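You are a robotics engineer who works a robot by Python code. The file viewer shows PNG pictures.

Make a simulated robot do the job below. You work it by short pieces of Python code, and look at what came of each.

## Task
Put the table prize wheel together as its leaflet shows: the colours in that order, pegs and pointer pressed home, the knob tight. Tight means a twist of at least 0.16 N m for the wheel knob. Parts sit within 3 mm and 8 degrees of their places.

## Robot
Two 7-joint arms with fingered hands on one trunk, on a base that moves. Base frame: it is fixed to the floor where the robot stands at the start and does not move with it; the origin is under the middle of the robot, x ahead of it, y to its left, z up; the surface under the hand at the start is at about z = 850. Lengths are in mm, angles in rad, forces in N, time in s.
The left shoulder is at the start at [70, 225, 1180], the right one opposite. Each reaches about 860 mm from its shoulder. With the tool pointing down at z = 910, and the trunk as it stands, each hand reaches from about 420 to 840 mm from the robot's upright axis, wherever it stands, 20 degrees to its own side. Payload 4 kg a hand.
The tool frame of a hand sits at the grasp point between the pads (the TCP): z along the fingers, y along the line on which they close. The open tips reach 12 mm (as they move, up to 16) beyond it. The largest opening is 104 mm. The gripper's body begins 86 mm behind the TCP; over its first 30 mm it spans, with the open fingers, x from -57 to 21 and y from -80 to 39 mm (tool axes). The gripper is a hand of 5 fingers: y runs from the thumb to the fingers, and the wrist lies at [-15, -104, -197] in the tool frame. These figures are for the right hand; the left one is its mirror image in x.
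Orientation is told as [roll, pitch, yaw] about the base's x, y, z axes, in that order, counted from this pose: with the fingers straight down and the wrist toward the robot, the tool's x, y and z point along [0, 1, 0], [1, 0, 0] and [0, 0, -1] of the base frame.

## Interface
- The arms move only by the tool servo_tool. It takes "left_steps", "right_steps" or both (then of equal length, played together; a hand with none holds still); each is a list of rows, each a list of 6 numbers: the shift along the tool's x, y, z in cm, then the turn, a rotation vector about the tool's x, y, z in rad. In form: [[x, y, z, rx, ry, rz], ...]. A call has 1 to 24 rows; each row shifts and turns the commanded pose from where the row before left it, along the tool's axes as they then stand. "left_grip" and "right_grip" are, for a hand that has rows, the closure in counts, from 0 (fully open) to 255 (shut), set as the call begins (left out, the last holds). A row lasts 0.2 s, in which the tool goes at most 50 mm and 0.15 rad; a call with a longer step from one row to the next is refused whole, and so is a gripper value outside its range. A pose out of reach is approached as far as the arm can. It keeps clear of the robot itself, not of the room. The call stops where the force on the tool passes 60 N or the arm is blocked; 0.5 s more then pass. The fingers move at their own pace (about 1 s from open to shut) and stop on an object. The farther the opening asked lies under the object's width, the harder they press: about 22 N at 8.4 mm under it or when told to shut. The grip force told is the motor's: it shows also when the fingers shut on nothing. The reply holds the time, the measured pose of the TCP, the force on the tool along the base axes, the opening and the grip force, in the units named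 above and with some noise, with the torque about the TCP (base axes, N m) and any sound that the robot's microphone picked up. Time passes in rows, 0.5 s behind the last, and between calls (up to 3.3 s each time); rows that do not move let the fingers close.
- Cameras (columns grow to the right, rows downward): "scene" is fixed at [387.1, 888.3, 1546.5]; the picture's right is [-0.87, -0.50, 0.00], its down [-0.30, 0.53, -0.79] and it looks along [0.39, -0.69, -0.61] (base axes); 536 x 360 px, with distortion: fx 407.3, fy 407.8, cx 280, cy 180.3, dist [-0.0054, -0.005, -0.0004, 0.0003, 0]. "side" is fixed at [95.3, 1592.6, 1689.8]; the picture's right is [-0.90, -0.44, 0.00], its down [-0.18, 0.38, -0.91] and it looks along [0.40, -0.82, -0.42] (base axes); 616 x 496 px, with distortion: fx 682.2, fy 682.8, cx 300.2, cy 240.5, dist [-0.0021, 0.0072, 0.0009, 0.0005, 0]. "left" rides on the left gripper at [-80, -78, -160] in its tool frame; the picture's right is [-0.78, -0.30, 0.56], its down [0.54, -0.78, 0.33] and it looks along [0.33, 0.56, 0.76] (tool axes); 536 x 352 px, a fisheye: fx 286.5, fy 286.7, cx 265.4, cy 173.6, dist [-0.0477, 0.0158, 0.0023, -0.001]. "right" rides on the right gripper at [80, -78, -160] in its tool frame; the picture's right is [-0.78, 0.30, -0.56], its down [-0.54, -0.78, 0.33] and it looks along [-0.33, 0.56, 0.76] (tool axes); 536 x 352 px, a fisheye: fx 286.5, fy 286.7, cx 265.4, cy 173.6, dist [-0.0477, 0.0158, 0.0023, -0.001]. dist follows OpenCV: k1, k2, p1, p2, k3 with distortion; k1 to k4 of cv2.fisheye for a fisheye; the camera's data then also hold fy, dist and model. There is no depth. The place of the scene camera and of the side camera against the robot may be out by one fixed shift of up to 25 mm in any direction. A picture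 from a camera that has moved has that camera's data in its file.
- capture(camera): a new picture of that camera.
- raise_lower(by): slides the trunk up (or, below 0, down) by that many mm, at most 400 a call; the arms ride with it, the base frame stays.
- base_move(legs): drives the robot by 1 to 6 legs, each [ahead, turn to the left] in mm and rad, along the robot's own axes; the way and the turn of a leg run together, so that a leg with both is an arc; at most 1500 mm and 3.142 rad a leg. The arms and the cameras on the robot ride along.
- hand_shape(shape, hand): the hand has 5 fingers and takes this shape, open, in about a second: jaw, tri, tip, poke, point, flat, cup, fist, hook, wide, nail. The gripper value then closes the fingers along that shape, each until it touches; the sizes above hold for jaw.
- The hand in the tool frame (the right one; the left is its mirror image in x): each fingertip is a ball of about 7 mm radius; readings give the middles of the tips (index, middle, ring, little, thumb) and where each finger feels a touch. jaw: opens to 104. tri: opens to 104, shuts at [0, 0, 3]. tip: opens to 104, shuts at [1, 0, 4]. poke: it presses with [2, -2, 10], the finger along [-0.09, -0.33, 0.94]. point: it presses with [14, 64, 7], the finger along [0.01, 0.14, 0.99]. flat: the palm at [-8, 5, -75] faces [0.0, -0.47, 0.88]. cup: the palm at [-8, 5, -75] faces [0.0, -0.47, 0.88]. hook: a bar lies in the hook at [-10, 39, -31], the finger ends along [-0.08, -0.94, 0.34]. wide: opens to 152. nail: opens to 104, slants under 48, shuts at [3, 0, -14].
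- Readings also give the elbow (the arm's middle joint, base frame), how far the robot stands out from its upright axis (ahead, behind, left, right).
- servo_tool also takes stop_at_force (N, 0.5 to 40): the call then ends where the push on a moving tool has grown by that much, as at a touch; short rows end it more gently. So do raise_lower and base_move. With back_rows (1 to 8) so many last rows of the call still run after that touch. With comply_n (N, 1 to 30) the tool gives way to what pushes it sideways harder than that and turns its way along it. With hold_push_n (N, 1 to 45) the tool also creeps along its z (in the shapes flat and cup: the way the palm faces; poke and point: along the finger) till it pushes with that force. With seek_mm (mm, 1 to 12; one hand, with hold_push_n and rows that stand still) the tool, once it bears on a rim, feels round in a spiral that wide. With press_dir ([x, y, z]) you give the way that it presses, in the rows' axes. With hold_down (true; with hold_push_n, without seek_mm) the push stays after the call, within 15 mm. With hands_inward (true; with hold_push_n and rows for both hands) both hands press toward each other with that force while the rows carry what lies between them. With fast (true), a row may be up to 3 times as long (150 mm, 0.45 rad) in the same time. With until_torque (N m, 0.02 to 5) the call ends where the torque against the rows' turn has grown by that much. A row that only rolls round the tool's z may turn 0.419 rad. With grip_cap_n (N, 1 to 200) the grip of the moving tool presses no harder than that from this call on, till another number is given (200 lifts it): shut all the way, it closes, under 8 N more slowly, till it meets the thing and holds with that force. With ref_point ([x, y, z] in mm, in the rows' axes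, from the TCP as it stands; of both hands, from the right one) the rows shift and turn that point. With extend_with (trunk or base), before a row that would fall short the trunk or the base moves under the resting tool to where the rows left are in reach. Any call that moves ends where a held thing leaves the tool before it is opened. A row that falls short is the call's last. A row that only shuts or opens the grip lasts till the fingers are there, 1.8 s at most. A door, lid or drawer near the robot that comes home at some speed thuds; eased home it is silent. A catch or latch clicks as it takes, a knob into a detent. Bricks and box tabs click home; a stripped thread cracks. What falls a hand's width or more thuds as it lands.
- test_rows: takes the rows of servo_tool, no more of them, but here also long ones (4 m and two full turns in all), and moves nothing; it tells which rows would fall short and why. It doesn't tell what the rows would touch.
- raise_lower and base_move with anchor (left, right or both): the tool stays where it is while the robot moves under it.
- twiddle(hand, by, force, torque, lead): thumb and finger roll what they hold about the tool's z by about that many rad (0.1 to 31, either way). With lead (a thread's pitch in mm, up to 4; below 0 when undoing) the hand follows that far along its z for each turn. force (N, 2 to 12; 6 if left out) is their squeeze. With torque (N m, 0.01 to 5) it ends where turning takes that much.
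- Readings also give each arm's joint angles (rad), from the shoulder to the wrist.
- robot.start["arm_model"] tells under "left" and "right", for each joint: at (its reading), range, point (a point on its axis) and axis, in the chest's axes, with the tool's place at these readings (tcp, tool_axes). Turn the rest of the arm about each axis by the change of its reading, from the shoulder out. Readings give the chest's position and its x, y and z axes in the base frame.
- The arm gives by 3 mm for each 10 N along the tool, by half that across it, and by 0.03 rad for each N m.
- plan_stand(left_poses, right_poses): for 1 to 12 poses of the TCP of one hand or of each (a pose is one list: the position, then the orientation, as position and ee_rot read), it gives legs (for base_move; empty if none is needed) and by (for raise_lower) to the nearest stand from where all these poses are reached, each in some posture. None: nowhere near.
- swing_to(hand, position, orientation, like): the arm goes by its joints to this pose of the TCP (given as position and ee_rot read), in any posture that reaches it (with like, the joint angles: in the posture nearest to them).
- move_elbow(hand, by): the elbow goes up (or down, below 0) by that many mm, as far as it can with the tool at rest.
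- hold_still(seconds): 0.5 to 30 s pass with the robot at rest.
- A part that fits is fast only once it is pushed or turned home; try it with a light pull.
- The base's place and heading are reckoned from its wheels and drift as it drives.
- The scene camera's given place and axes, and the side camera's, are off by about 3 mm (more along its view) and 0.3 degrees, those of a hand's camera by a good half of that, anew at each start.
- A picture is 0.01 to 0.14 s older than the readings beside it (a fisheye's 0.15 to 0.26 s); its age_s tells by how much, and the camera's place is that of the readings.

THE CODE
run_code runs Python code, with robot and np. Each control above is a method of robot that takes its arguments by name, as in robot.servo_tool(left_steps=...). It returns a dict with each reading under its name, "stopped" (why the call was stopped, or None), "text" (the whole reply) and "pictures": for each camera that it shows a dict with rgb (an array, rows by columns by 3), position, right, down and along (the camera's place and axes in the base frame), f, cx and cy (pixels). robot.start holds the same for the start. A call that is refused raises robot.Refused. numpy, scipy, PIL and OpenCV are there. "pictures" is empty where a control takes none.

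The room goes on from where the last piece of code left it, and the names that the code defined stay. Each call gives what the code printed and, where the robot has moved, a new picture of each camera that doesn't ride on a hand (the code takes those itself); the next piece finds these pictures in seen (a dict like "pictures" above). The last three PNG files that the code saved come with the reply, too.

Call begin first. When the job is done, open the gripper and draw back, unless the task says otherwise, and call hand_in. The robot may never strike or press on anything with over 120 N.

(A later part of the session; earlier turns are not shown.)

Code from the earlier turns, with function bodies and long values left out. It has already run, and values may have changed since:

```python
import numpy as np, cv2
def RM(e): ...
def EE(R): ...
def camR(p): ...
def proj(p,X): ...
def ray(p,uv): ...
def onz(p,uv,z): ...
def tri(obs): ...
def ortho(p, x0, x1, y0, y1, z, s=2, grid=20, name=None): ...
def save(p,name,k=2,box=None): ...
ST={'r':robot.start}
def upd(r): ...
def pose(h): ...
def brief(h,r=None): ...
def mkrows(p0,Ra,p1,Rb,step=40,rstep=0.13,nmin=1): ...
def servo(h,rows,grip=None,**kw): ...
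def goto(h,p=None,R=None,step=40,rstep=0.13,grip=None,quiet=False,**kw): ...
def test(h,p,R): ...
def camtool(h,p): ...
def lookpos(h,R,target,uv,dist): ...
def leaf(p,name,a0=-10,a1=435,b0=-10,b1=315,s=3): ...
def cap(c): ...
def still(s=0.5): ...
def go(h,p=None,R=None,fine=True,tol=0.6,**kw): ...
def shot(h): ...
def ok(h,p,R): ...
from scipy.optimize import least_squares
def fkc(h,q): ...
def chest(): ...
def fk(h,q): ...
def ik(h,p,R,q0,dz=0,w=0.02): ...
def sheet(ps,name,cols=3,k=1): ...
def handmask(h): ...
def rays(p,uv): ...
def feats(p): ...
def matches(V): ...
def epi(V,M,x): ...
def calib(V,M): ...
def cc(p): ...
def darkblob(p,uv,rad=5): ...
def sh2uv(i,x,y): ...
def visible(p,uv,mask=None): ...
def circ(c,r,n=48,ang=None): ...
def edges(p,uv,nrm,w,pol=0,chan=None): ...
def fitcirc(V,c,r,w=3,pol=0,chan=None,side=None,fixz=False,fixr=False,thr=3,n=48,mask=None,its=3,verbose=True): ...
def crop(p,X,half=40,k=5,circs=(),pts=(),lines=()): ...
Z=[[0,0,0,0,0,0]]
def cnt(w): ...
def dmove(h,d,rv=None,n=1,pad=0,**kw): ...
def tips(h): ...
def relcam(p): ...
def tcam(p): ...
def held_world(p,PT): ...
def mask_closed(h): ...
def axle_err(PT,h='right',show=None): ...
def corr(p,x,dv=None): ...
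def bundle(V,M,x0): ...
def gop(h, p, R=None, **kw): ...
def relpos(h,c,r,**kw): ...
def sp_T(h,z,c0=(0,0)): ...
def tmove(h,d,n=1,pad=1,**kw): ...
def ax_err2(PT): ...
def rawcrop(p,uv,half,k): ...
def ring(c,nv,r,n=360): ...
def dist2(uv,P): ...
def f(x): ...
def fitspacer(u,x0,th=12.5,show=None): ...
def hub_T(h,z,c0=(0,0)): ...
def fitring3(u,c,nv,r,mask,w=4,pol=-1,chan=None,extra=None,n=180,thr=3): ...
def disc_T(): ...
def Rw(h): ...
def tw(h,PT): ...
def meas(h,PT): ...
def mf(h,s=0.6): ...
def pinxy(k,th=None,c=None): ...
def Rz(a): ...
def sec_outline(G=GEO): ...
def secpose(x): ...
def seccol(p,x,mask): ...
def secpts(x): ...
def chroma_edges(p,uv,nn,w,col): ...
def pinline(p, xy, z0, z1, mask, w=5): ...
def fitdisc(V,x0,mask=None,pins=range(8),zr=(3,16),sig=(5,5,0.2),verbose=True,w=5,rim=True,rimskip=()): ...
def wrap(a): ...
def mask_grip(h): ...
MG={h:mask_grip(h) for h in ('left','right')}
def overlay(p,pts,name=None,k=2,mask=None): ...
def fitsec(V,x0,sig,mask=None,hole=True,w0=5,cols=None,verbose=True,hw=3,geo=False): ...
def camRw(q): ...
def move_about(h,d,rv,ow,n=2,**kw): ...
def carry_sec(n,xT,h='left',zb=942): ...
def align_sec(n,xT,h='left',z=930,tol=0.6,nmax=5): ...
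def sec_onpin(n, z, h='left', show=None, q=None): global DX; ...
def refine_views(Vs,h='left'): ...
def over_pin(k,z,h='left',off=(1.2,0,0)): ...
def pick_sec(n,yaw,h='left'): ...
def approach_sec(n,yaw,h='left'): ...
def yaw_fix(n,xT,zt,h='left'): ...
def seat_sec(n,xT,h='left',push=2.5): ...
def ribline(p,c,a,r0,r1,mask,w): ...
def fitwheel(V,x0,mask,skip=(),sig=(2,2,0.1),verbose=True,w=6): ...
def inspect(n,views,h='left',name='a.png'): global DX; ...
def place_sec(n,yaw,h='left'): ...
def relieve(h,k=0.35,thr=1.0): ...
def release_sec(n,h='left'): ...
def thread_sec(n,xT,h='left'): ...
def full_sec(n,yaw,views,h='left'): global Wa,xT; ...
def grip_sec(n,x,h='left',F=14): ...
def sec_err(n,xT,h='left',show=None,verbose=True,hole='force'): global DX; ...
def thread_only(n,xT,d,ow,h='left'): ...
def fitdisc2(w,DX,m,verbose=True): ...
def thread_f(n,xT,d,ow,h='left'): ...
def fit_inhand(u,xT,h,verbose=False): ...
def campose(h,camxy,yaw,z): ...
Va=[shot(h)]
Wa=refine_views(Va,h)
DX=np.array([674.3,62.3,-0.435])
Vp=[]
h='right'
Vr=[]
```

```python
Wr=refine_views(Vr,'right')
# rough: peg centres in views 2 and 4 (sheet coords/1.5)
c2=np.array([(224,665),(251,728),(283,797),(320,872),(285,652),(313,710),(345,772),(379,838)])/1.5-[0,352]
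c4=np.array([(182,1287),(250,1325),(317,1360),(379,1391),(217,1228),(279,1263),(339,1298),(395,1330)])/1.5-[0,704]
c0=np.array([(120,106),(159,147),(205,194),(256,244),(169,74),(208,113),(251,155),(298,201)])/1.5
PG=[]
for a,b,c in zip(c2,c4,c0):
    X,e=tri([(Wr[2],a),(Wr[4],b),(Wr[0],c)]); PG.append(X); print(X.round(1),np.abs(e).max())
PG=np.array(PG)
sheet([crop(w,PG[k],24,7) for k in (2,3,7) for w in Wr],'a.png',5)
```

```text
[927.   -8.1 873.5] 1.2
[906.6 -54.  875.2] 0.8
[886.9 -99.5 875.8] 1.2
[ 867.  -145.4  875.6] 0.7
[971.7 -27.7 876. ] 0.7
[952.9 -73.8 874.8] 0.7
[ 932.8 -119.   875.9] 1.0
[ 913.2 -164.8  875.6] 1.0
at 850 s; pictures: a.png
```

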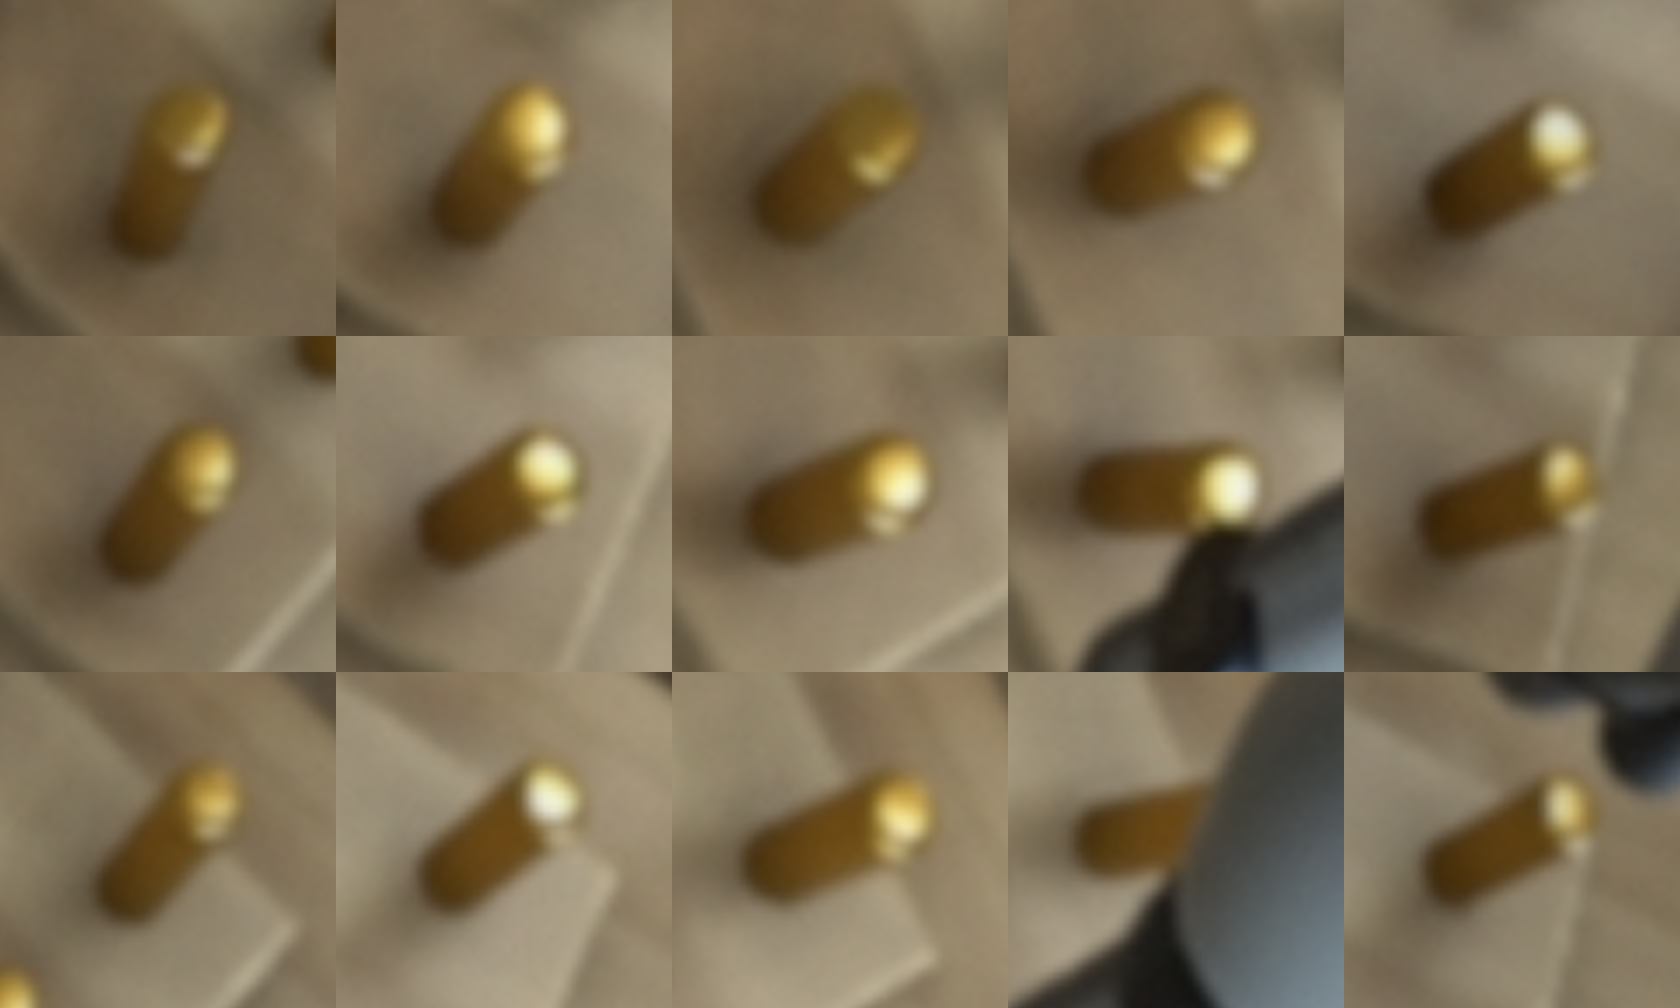

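```python
from scipy.ndimage import gaussian_filter1d
def cylsil(p,b,ax,r,L,ns=8,na=7,s0=0.1,s1=0.85):
    # silhouette points (3D), outward 2D normals, kind: 0 side,1 bottom,2 top
    b=np.asarray(b,float); ax=np.asarray(ax,float); ax=ax/np.linalg.norm(ax); v=np.asarray(p['position'])-(b+ax*L/2); v-=ax*(v@ax); d=np.linalg.norm(v); v/=d; u=np.cross(ax,v)
    P=[];N=[];K=[]; g=np.arcsin(min(r/d,1))
    for sg in (1,-1):
        n=sg*u*np.cos(g)+v*np.sin(g)
        for s in np.linspace(s0,s1,ns): P.append(b+ax*L*s+r*n); N.append((n,ax)); K.append(0)
    for a in np.linspace(-1.15,1.15,na):
        n=v*np.cos(a)+u*np.sin(a); P.append(b+r*n); N.append((n,np.cross(ax,n))); K.append(1)
    for a in np.linspace(-1.15,1.15,na):
        n=-v*np.cos(a)+u*np.sin(a); P.append(b+ax*L+(r-0.4)*n); N.append((n,np.cross(ax,n))); K.append(2)
    P=np.array(P); N=np.array(N); uv=proj(p,P); tg=proj(p,P+.2*N[:,1])-uv; nn=np.c_[tg[:,1],-tg[:,0]]; nn/=np.linalg.norm(nn,axis=1)[:,None]+1e-9
    nn*=np.sign(((proj(p,P+.2*N[:,0])-uv)*nn).sum(1))[:,None]
    return uv,nn,np.array(K)
YC=np.array([.6,.4,-1.])
def fitpegs(V,P0,z0=858,z1=892,r=6,mask=None,its=3,fix=False):
    P0=np.array(P0)[:,:2]; n=len(P0); x=np.r_[P0.ravel(),z0,z1,r]
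    for it in range(its):
        D=[]
        for k in range(n):
            for p in V:
                uv,nn,K=cylsil(p,[*x[2*k:2*k+2],x[-3]],[0,0,1],x[-1],x[-2]-x[-3]); m=visible(p,uv,mask)
                if m.mean()<.9: continue
                e,st=edges(p,uv,nn,3.5 if it==0 else 2,-1,YC); e2,st2=edges(p,uv,nn,3.5 if it==0 else 2,1,[0,0,1])
                e[K<2]=e2[K<2]; st[K<2]=st2[K<2]; g=m&(st>4); D.append((k,p,g,e,nn))
        def f(y):
            if fix: y=np.r_[y,x[-3:]]
            return np.concatenate([((cylsil(p,[*y[2*k:2*k+2],y[-3]],[0,0,1],y[-1],y[-2]-y[-3])[0]-e)*nn).sum(1)[g] for k,p,g,e,nn in D])
        s=least_squares(f,x[:-3] if fix else x,loss='soft_l1',f_scale=.3); x[:len(s.x)]=s.x
    print('med',np.median(abs(s.fun)).round(2),'n',len(s.fun),x[-3:].round(2))
    return x[:-3].reshape(-1,2),x[-3:]
PGxy,PGs=fitpegs(Wr,PG,mask=MG['right']); print(PGxy.round(1))
def pegdraw(p,b,ax,r,L,half=24,k=7):
    X=np.asarray(b)+np.asarray(ax)*L/2; im=crop(p,X,half,k); o=proj(p,X)-half
    for u in (cylsil(p,b,ax,r,L)[0]-o)*k: cv2.circle(im,(int(round(u[0])),int(round(u[1]))),1,(0,255,0),-1)
    return im
sheet([pegdraw(w,[*PGxy[k],PGs[0]],[0,0,1],PGs[2],PGs[1]-PGs[0]) for k in (2,3,7) for w in Wr],'a.png',5)
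print(np.linalg.norm(np.diff(PGxy[:4],axis=0),axis=1),np.linalg.norm(PGxy[:4]-PGxy[4:],axis=1))
```

```text
med 0.31 n 1052 [858.03 890.05   6.06]
[[ 926.    -7.3]
 [ 906.5  -53.2]
 [ 887.   -99.1]
 [ 867.6 -145. ]
 [ 971.9  -26.9]
 [ 952.4  -72.7]
 [ 932.9 -118.8]
 [ 913.9 -165. ]]
[49.8297462 49.851351  49.8806685] [49.93501996 49.92907497 49.99720288 50.44096264]
at 850 s; pictures: a.png
```

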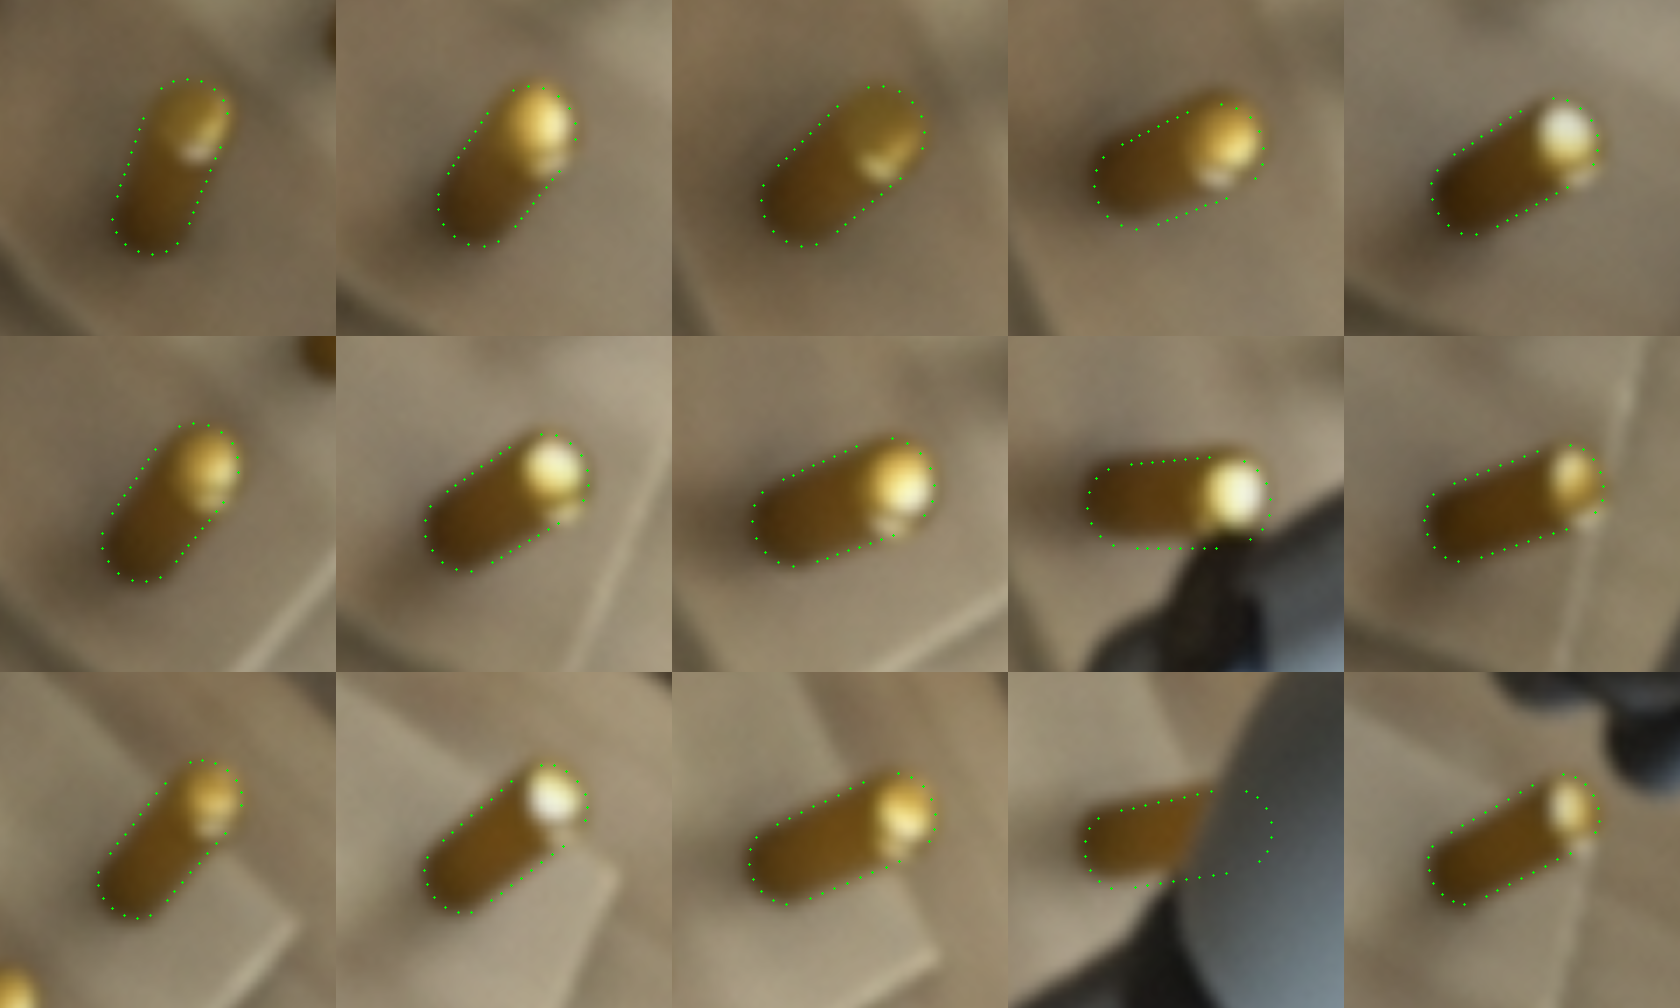

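```python
h='right'
for k in range(8):
    for yaw in (-0.1,):
        o,t=ok(h,[*PGxy[k],878],RM([0,0,yaw])); print(k,yaw,o,t[:200].replace('\n',' | ') if not o else '')
r=ST['r']; print({k:v for k,v in r.items() if k not in('text','pictures')})
```

```text
0 -0.1 True 
1 -0.1 True 
2 -0.1 True 
3 -0.1 True 
4 -0.1 False right hand would fall short: row 3 (row 3: the arm is stretched; short by 50.0 mm and 0.122 rad; no clear posture reaches the last pose from here; it does with the base 100.0 mm ahead and 0.0 to the l
5 -0.1 False right hand would fall short: row 3 (row 3: the arm is stretched; short by 28.0 mm and 0.087 rad; no clear posture reaches the last pose from here; it does with the base 100.0 mm ahead and 0.0 to the l
6 -0.1 False right hand would fall short: row 3 (row 3: the arm is stretched; short by 14.0 mm and 0.035 rad; no clear posture reaches the last pose from here; it does with the base 100.0 mm ahead and 0.0 to the l
7 -0.1 False right hand would fall short: row 3 (row 3: the arm is stretched; short by 6.0 mm and 0.017 rad; the last pose is in reach with the trunk moved by -50.0 mm; with extend_with the robot looks for a place
{'stopped': None, 'clock': 850.3, 'left_position': [656.2, 235.4, 1046.6], 'left_ee_rot': [-0.002, 0.006, -0.481], 'left_wrist_force': [-0.2, 0.1, -0.8], 'left_mean force': [0.13, 0.13, 0.0], 'left_wrist_torque': [0.03, -0.01, -0.01], 'left_grip_width': 31.3, 'left_grip_force': 0.1, 'left_shape': 'tri', 'left_fingertips': [[-9.2, 23.1, 3.8], [9.6, 23.1, 3.9], [25.6, -6.7, -54.8], [35.5, -7.9, -62.2], [0.4, -24.2, 2.9]], 'left_joint angles': [2.244, 1.012, -2.009, 2.512, 1.246, -1.276, 1.484], 'left_elbow': [624.7, 598.4, 1295.7], 'right_position': [848.8, -92.6, 964.2], 'right_ee_rot': [-0.006, 0.003, -0.5], 'right_wrist_force':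 [-0.1, -0.1, -0.2], 'right_mean force': [0.15, -0.21, -0.17], 'right_wrist_torque': [-0.02, 0.03, 0.01], 'right_grip_width': 98.2, 'right_grip_force': 0.0, 'right_shape': 'tri', 'right_fingertips': [[8.7, 57.7, 3.4], [-8.7, 58.6, 3.7], [-25.7, -6.6, -55.0], [-36.0, -9.4, -62.6], [0.0, -59.7, 1.0]], 'right_joint angles': [1.723, 0.206, -1.922, 1.145, 1.232, -1.042, 1.201], 'right_elbow': [473.2, -173.4, 1224.3], 'trunk travel left (down, up)': [-675.0, 265.0], 'robot x, y, heading': [218.2, 232.6, -0.411], 'stands out': [782.0, 270.0, 567.0, 352.0], 'chest position': [220.4, 233.9, 1182.8], 'chest axes': [[0.9161, -0.401, -0.0002], [0.401, 0.9161, -0.0001], [0.0002, 0.0, 1.0]]}
at 850 s; pictures: scene, side
```

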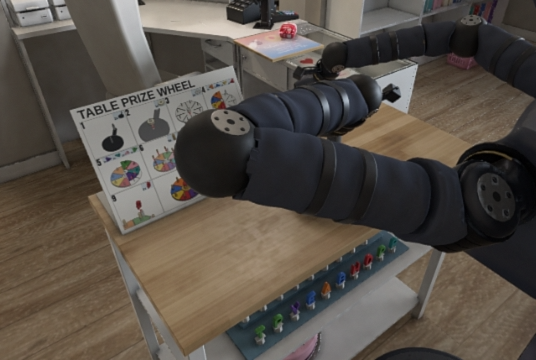

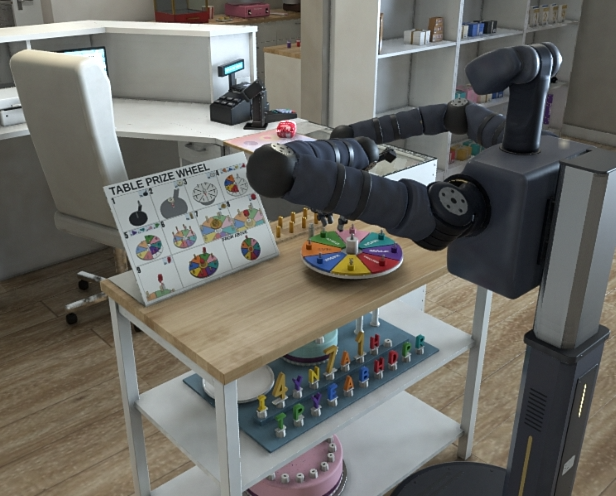

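```python
for p,yaw in [([700,420,1080],0.3),([720,450,1100],0.0),([760,400,1100],-0.3)]:
    print(p,ok('left',p,RM([0,0,yaw]))[1][:200].split('\n')[0])
for k in range(8):
    for yaw in (0,0.4):
        o,t=ok('right',[*pinxy(k,DX[2],DX[:2]),925],RM([0,0,yaw])); print(k,yaw,o,t[:160].replace('\n',' | ') if not o else '')
```

```text
[700, 420, 1080] left hand would fall short: row 1, 2, 3, 4 (row 1: joint 4 at its end (1 is at the shoulder); short by 45.0 mm and 0.192 rad; another posture of the arm reaches the last pose; with extend_with the rob
[720, 450, 1100] left hand would fall short: row 1, 2 (row 1: joint 4 at its end (1 is at the shoulder); short by 48.0 mm and 0.087 rad; another posture of the arm reaches the last pose; with extend_with the robot loo
[760, 400, 1100] every row is in reach
0 0 True 
0 0.4 True 
1 0 True 
1 0.4 True 
2 0 True 
2 0.4 True 
3 0 True 
3 0.4 True 
4 0 True 
4 0.4 True 
5 0 True 
5 0.4 True 
6 0 True 
6 0.4 True 
7 0 True 
7 0.4 True 
at 850 s; pictures: scene, side
```

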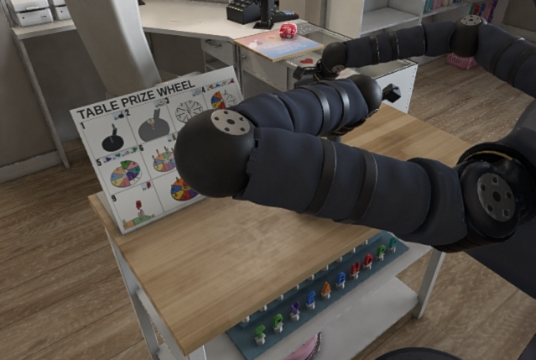

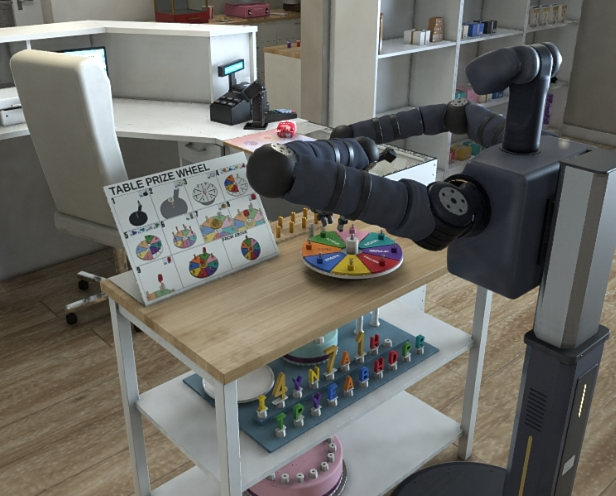

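```python
h='left'
gop('right',[780,-260,1020],[0,0,-0.3])
gop(h,[720,300,1000],[0,0,-1.0])
Vl=[]
for p,e in [([740,310,885],[0,0,-1.6]),([780,280,885],[0,0,-2.0])]:
    o,t=ok(h,p,RM(e)); print(o,t[:150].split('\n')[0])
    if o: gop(h,p,e); Vl.append(shot(h))
Wl=[cc(q) for q in Vl]
sheet([crop(w,[674,62,895],110,4) for w in Wl],'a.png',2)
```

```text
True every row is in reach
True every row is in reach
at 858 s; pictures: scene, side, a.png
```

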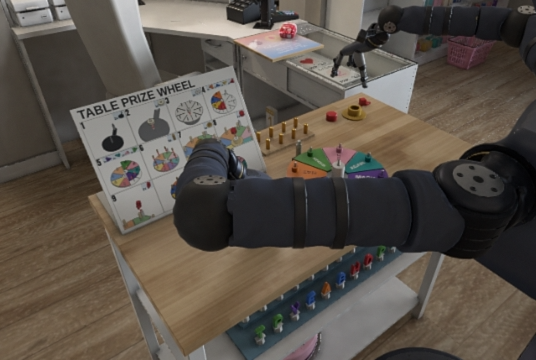

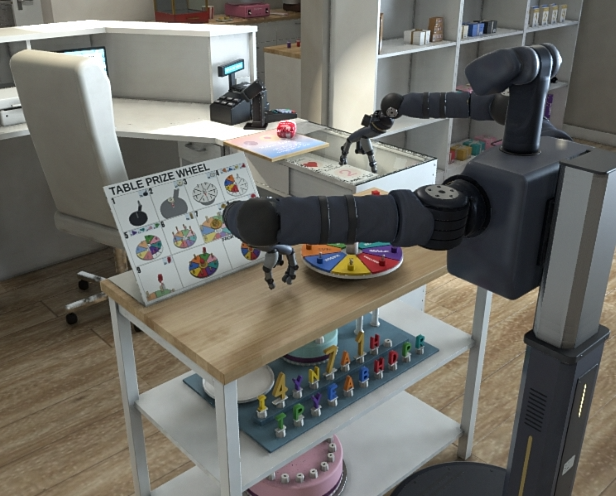

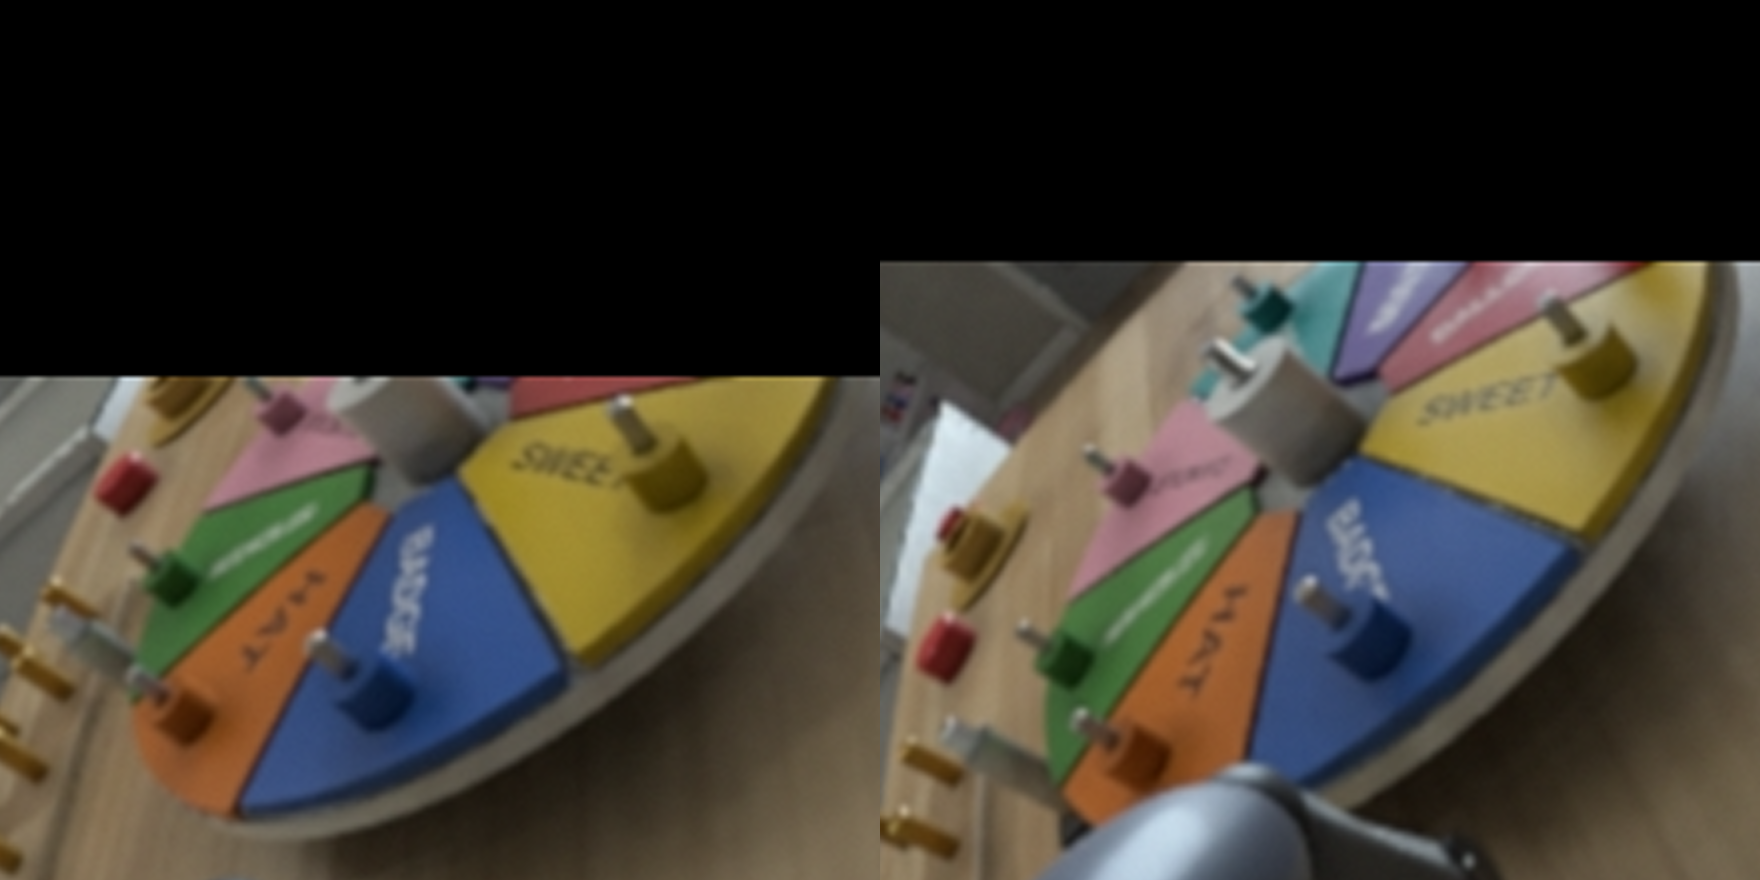

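```python
gop('left',[760,300,1000],[0,0,-1.6]); gop('left',[800,470,1120],[0,0,-0.1]); brief('left')
h='right'
gop(h,[650,-200,1000],[0,0,0.6])
Vq=[]
for p,e in [([660,-140,890],[0,0,1.7]),([600,-125,890],[0,0,1.4])]:
    o,t=ok(h,p,RM(e)); print(o,t[:150].split('\n')[0])
    if o:
        if not Vq: gop(h,[p[0],p[1]-20,980],e)
        gop(h,p,e); Vq.append(shot(h))
Wq=[cc(q) for q in Vq]
sheet([crop(w,[674,10,895],130,3.4) for w in Wq],'a.png',2)
```

```text
left t 863.3 p [798.1, 471.6, 1119.4] e [-0.007, 0.001, -0.099] F [-0.7, 0.5, 0.7] T [-0.01, -0.02, 0.0] w 31.3 g 0.0 stop None
True every row is in reach
True every row is in reach
at 872 s; pictures: scene, side, a.png
```

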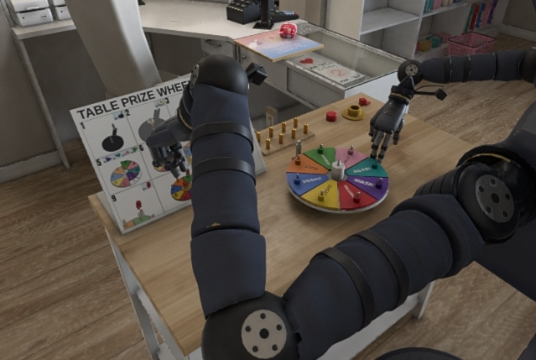

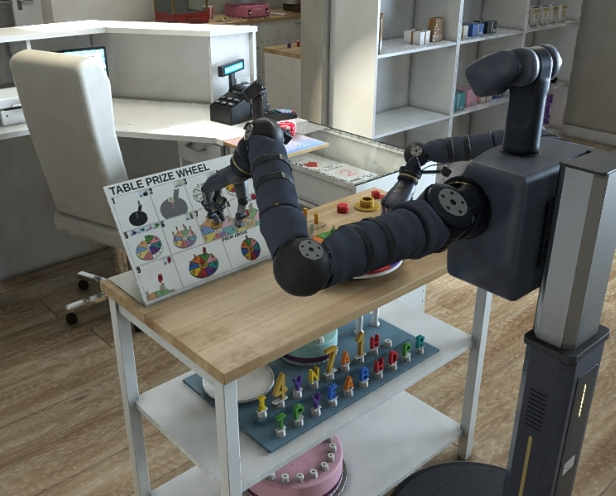

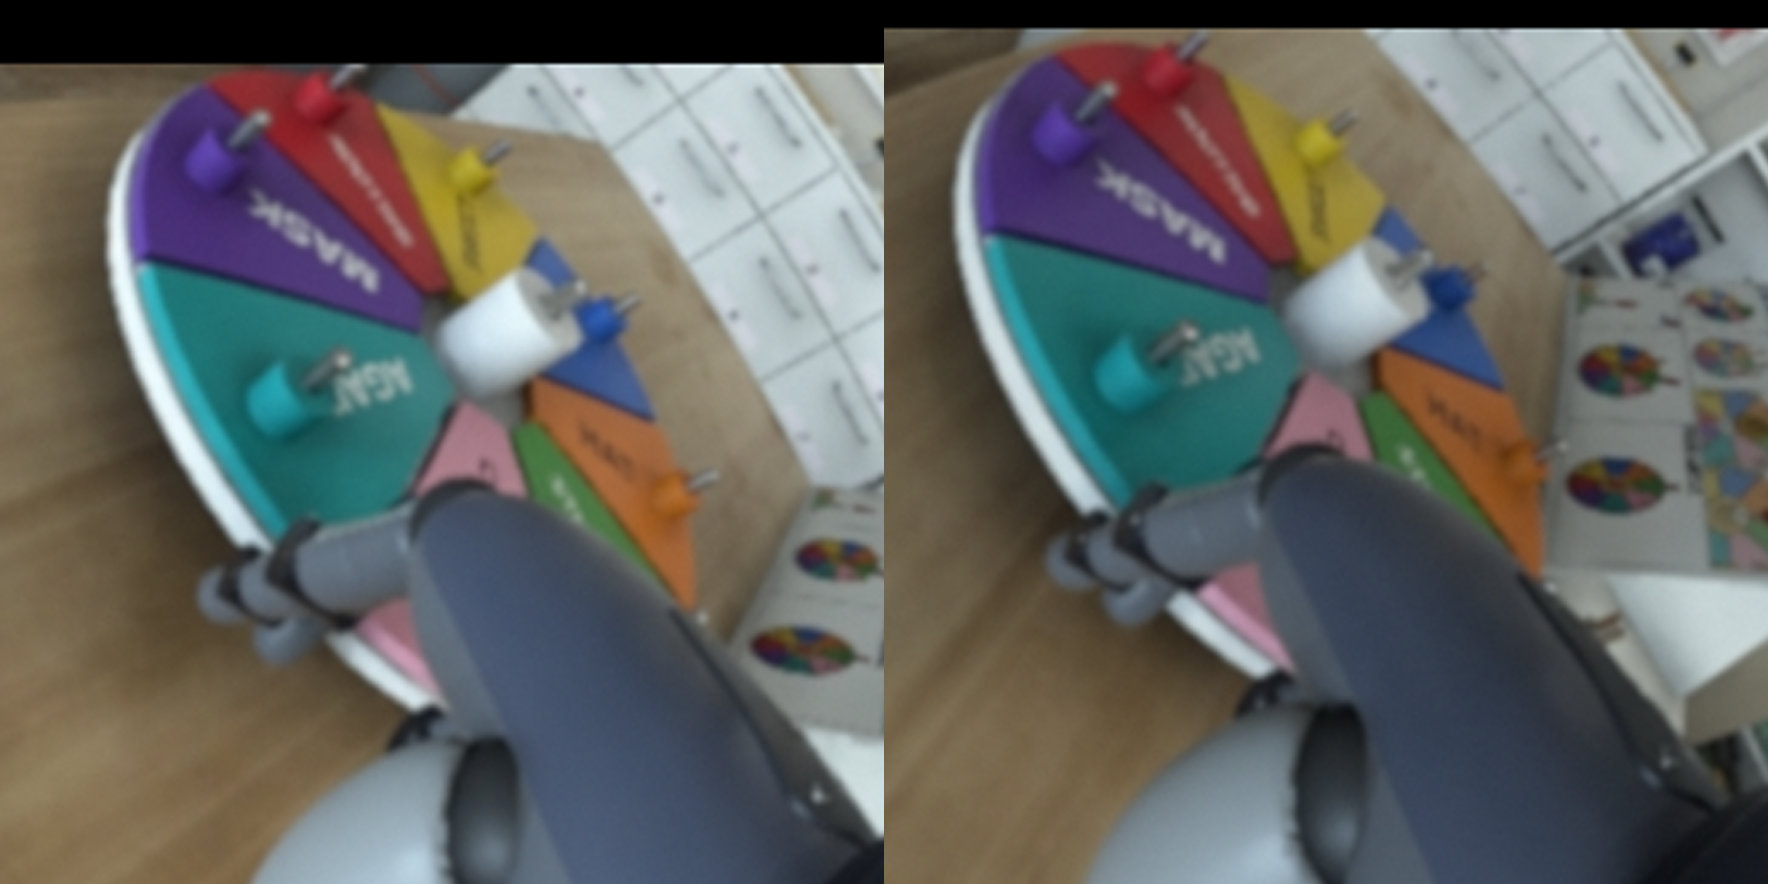

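```python
h='right'; brief(h); tips(h)
dmove(h,[-10,-30,0],n=2); dmove(h,[0,0,100],n=4,pad=1)
gop(h,[760,-170,990],[0,0,0.1],grip=cnt(30))
gop(h,[*PGxy[3],925],[0,0,0.0]); tips(h)
q=shot(h); w=cc(q)
print(fitpegs([w],PGxy[[2,3]],*PGs,mask=MG[h],fix=True)[0]-PGxy[[2,3]])
print(fitwheel([w],DX,MG[h]))
overlay(w,[[*p,z] for p in PGxy for z in (858,890)],'a.png',2.5,MG[h])
```

```text
right t 871.9 p [600.0, -126.7, 890.1] e [-0.002, -0.003, 1.402] F [0.2, -1.8, 1.3] T [0.08, -0.01, -0.02] w 98.0 g 0.1 stop None
tips [[8.7, 57.7, 3.4], [-8.8, 60.6, 3.8]] [0.0, -59.7, 1.0] touch [None, [-9.3, 71.2, -8.0], None, None, None]
tips [[9.0, 22.7, 3.5], [-7.8, 21.8, 3.8]] [-0.3, -22.7, 1.9] touch None
med 0.15 n 57 [858.03 890.05   6.06]
[[-0.66516786 -0.57154985]
 [-0.86656545 -0.30160145]]
wheel [674.3    62.3    -0.435] rim 0 pins [] ribs [] sec []
[674.3    62.3    -0.435]
at 879 s; pictures: scene, side, a.png
```

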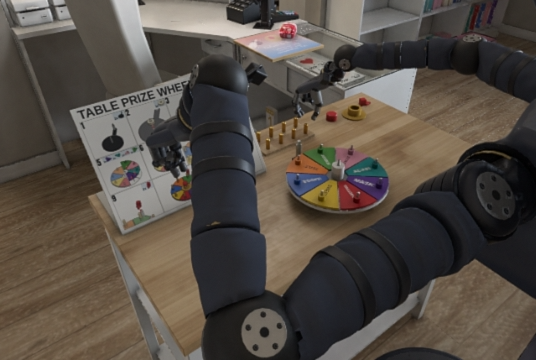

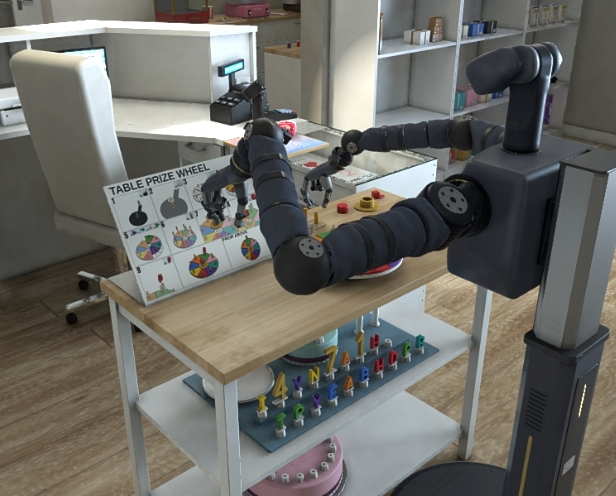

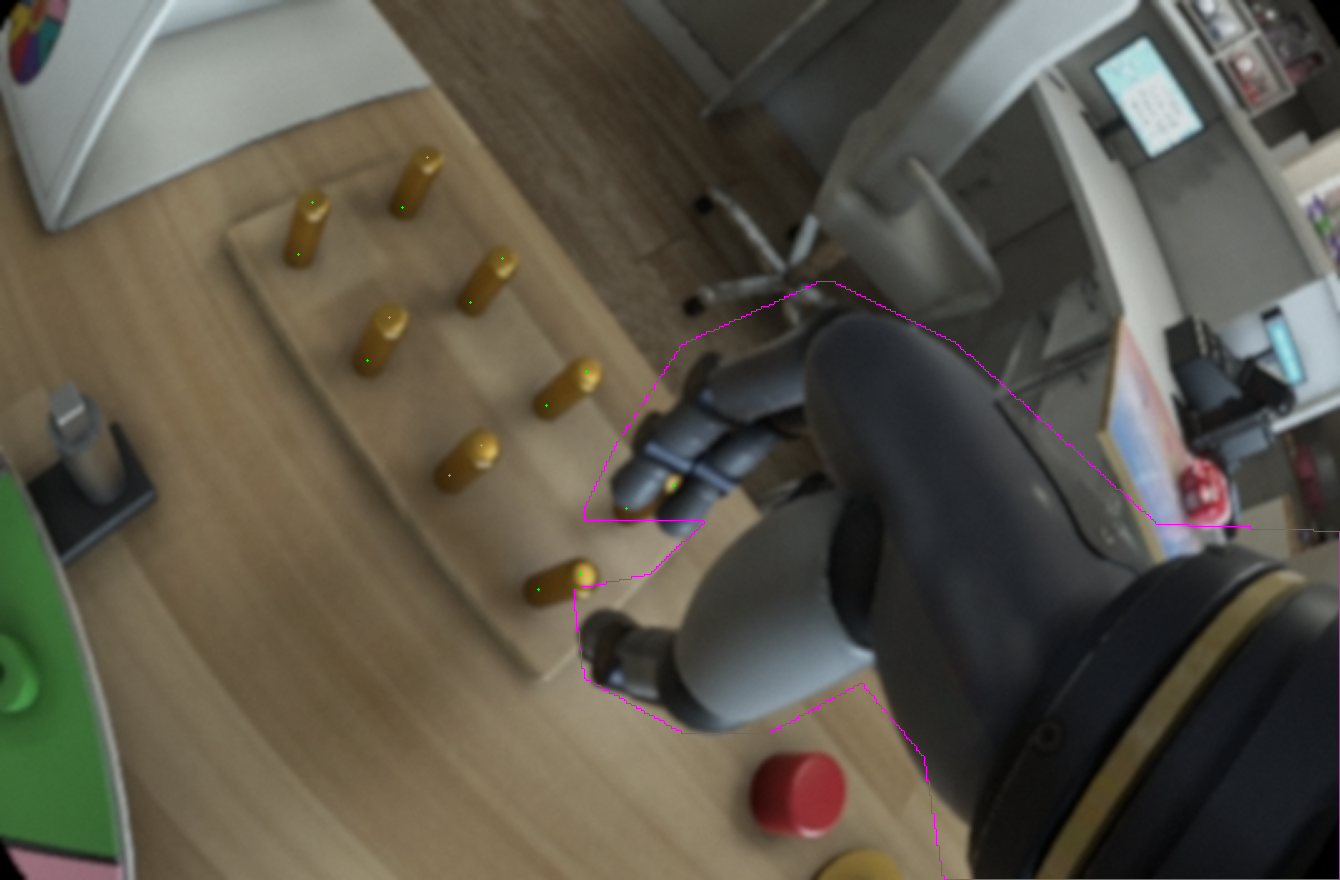

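```python
PR,PL_=6.05,32.0
def peg_rel(k,h='right',q=None,use=None):
    # world place of peg k as this picture shows it, from the free pegs round it
    q=q or shot(h); w=cc(q); use=[j for j in (use or LEFTP)]
    vis=[j for j in use if visible(w,cylsil(w,[*PGxy[j],858],[0,0,1],PR,PL_)[0],MG[h]).mean()>=.9]
    vis=sorted(vis,key=lambda j:np.linalg.norm(PGxy[j]-PGxy[k]))[:3]
    d=(fitpegs([w],PGxy[vis],*PGs,mask=MG[h],fix=True)[0]-PGxy[vis]).mean(0)
    return PGxy[k]+d,q
LEFTP=list(range(8))
k=3
xy,q=peg_rel(k); t=held_world(q,[1.5,0,0]); d=xy-t[:2]; print(d,t)
dmove(h,[*d,900-t[2]],n=2,pad=1); still()
xy,q=peg_rel(k); t=held_world(q,[1.5,0,0]); d=xy-t[:2]; print(d,t); q1=q
dmove(h,[*d,878.5-t[2]],n=3,pad=1,stop_at_force=4); brief(h); still()
xy,q=peg_rel(k); t=held_world(q,[1.5,0,0]); d=xy-t[:2]; print(d,t)
sheet([pegdraw(cc(a),[*xy,858],[0,0,1],PR,PL_,50,7) for a in (q1,q)],'a.png',2)
```

```text
med 0.13 n 86 [858.03 890.05   6.06]
[-1.0000805   2.24982316] [ 867.86339965 -147.6648776   923.33926728]
med 0.15 n 90 [858.03 890.05   6.06]
[-0.43938371 -0.22370622] [ 867.96477538 -144.36253139  900.71181066]
right t 882.0 p [865.5, -144.1, 878.8] e [0.002, 0.001, 0.002] F [0.3, -0.2, -0.1] T [0.0, -0.02, 0.0] w 30.4 g 0.1 stop None
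med 0.16 n 90 [858.03 890.05   6.06]
[ 0.45281051 -1.23637745] [ 867.34470316 -143.99423771  877.64494315]
at 883 s; pictures: scene, side, a.png
```

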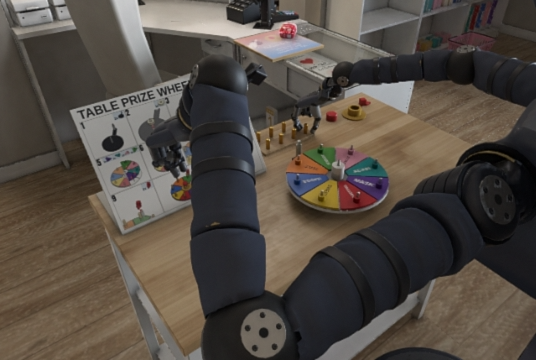

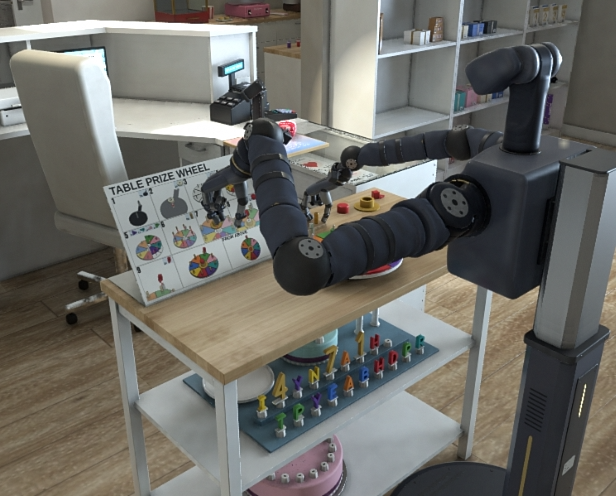

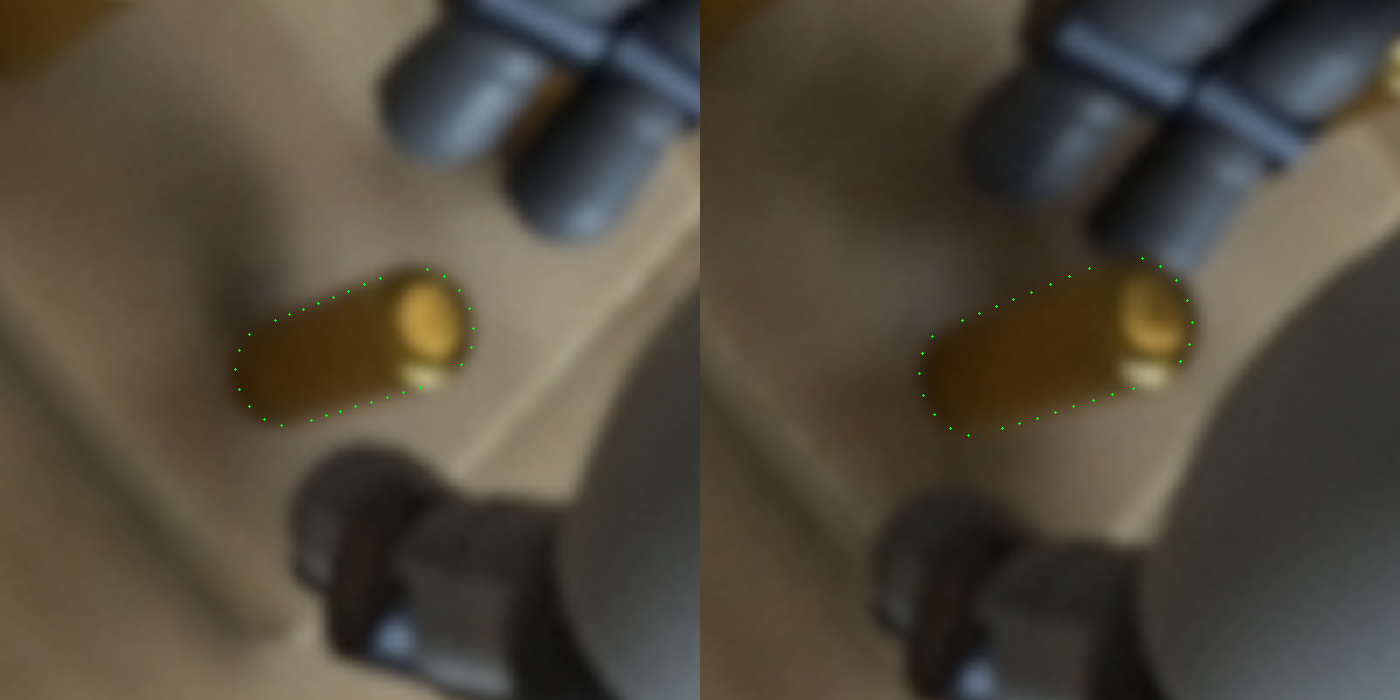

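```python
dmove(h,[*d,0],pad=1); still()
xy,q=peg_rel(k); t=held_world(q,[1.5,0,0]); d=xy-t[:2]; print(d,t)
servo(h,Z*3,cnt(18),grip_cap_n=5); tips(h); q1=shot(h)
servo(h,Z*8,255,grip_cap_n=5); brief(h); tips(h); print(mf(h)); q2=shot(h)
sheet([pegdraw(cc(a),[*xy,858],[0,0,1],PR,PL_,50,7) for a in (q1,q2)],'a.png',2)
```

```text
med 0.14 n 90 [858.03 890.05   6.06]
[-0.27350568 -0.20576274] [ 867.56321006 -145.03032413  878.39672795]
tips [[8.8, 15.5, 4.5], [-8.6, 15.6, 4.7]] [0.1, -16.5, 2.8] touch None
right t 887.3 p [866.4, -144.9, 878.4] e [0.0, 0.001, 0.0] F [0.2, -0.4, -0.2] T [0.02, -0.01, -0.01] w 2.5 g 4.8 stop None
tips [[9.0, 6.9, 4.3], [-8.0, 10.0, 3.6]] [1.0, -11.1, 3.2] touch [[4.4, 4.7, 3.5], [-5.0, 5.0, 3.5], None, None, [0.3, -4.6, 3.5]]
[-0.19 -0.38 -0.07]
at 888 s; pictures: scene, side, a.png
```

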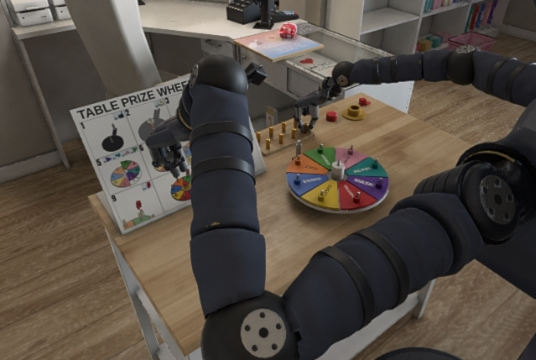

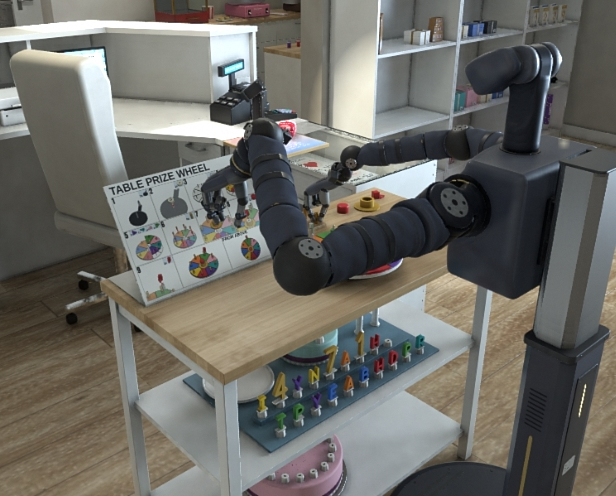

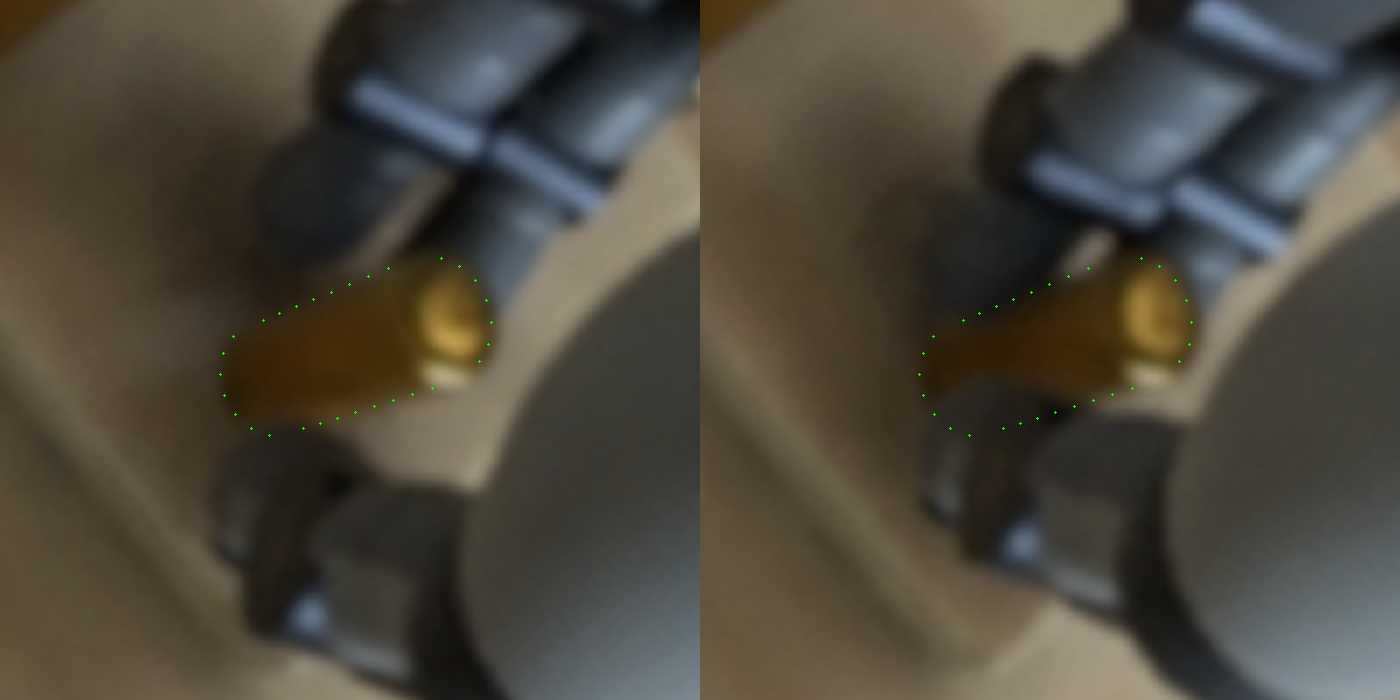

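```python
PT0=camRw(q2).T@(np.r_[xy,858]-held_world(q2,[0,0,0])); print('bottom in T',PT0)
servo(h,Z*3,255,grip_cap_n=9); brief(h); tips(h); q3=shot(h)
Q=[q2,q3]
for i in range(3):
    dmove(h,[0,0,[5,10,20][i]],n=3,pad=1,stop_at_force=5); brief(h); tips(h); still(); Q.append(shot(h))
sheet([pegdraw(tcam(a),PT0,[0,0,1],PR,PL_,50,5) for a in Q],'a.png',3)
```

```text
bottom in T [  1.22146502  -0.14737079 -20.23185943]
right t 888.6 p [866.4, -144.9, 878.6] e [0.002, 0.001, 0.002] F [0.2, -0.1, 0.0] T [-0.03, -0.02, 0.02] w 1.6 g 8.6 stop None
tips [[9.1, 6.7, 5.0], [-8.4, 9.3, 4.9]] [1.6, -10.2, 2.4] touch [[5.0, 5.2, 3.3], [-6.1, 5.8, 4.4], None, None, [0.8, -5.0, 3.0]]
right t 889.8 p [867.5, -144.5, 882.2] e [0.002, 0.001, 0.002] F [-0.1, -0.8, -0.3] T [0.0, 0.04, -0.01] w 1.2 g 8.9 stop None
tips [[9.1, 6.7, 5.0], [-8.4, 9.3, 4.9]] [1.6, -10.2, 2.4] touch [[5.5, 5.1, 3.9], [-5.3, 4.9, 3.6], None, None, [1.1, -5.2, 3.3]]
right t 891.3 p [866.9, -145.1, 892.9] e [0.0, 0.001, 0.0] F [0.5, 0.6, -0.3] T [-0.03, 0.01, -0.01] w 1.9 g 9.3 stop None
tips [[9.1, 6.7, 5.0], [-8.4, 9.3, 4.9]] [1.6, -10.2, 2.4] touch [[5.2, 5.8, 3.9], [-6.3, 4.5, 3.9], None, None, [1.4, -5.2, 3.4]]
right t 893.1 p [866.6, -146.1, 912.0] e [0.0, 0.001, 0.0] F [-0.8, -0.4, -0.5] T [0.04, 0.01, -0.03] w 1.9 g 8.8 stop None
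tips [[9.1, 6.7, 5.0], [-8.4, 9.3, 4.9]] [1.6, -10.2, 2.4] touch [[4.8, 4.8, 4.5], [-5.9, 4.9, 4.5], None, None, [0.7, -4.5, 3.4]]
at 894 s; pictures: scene, side, a.png
```

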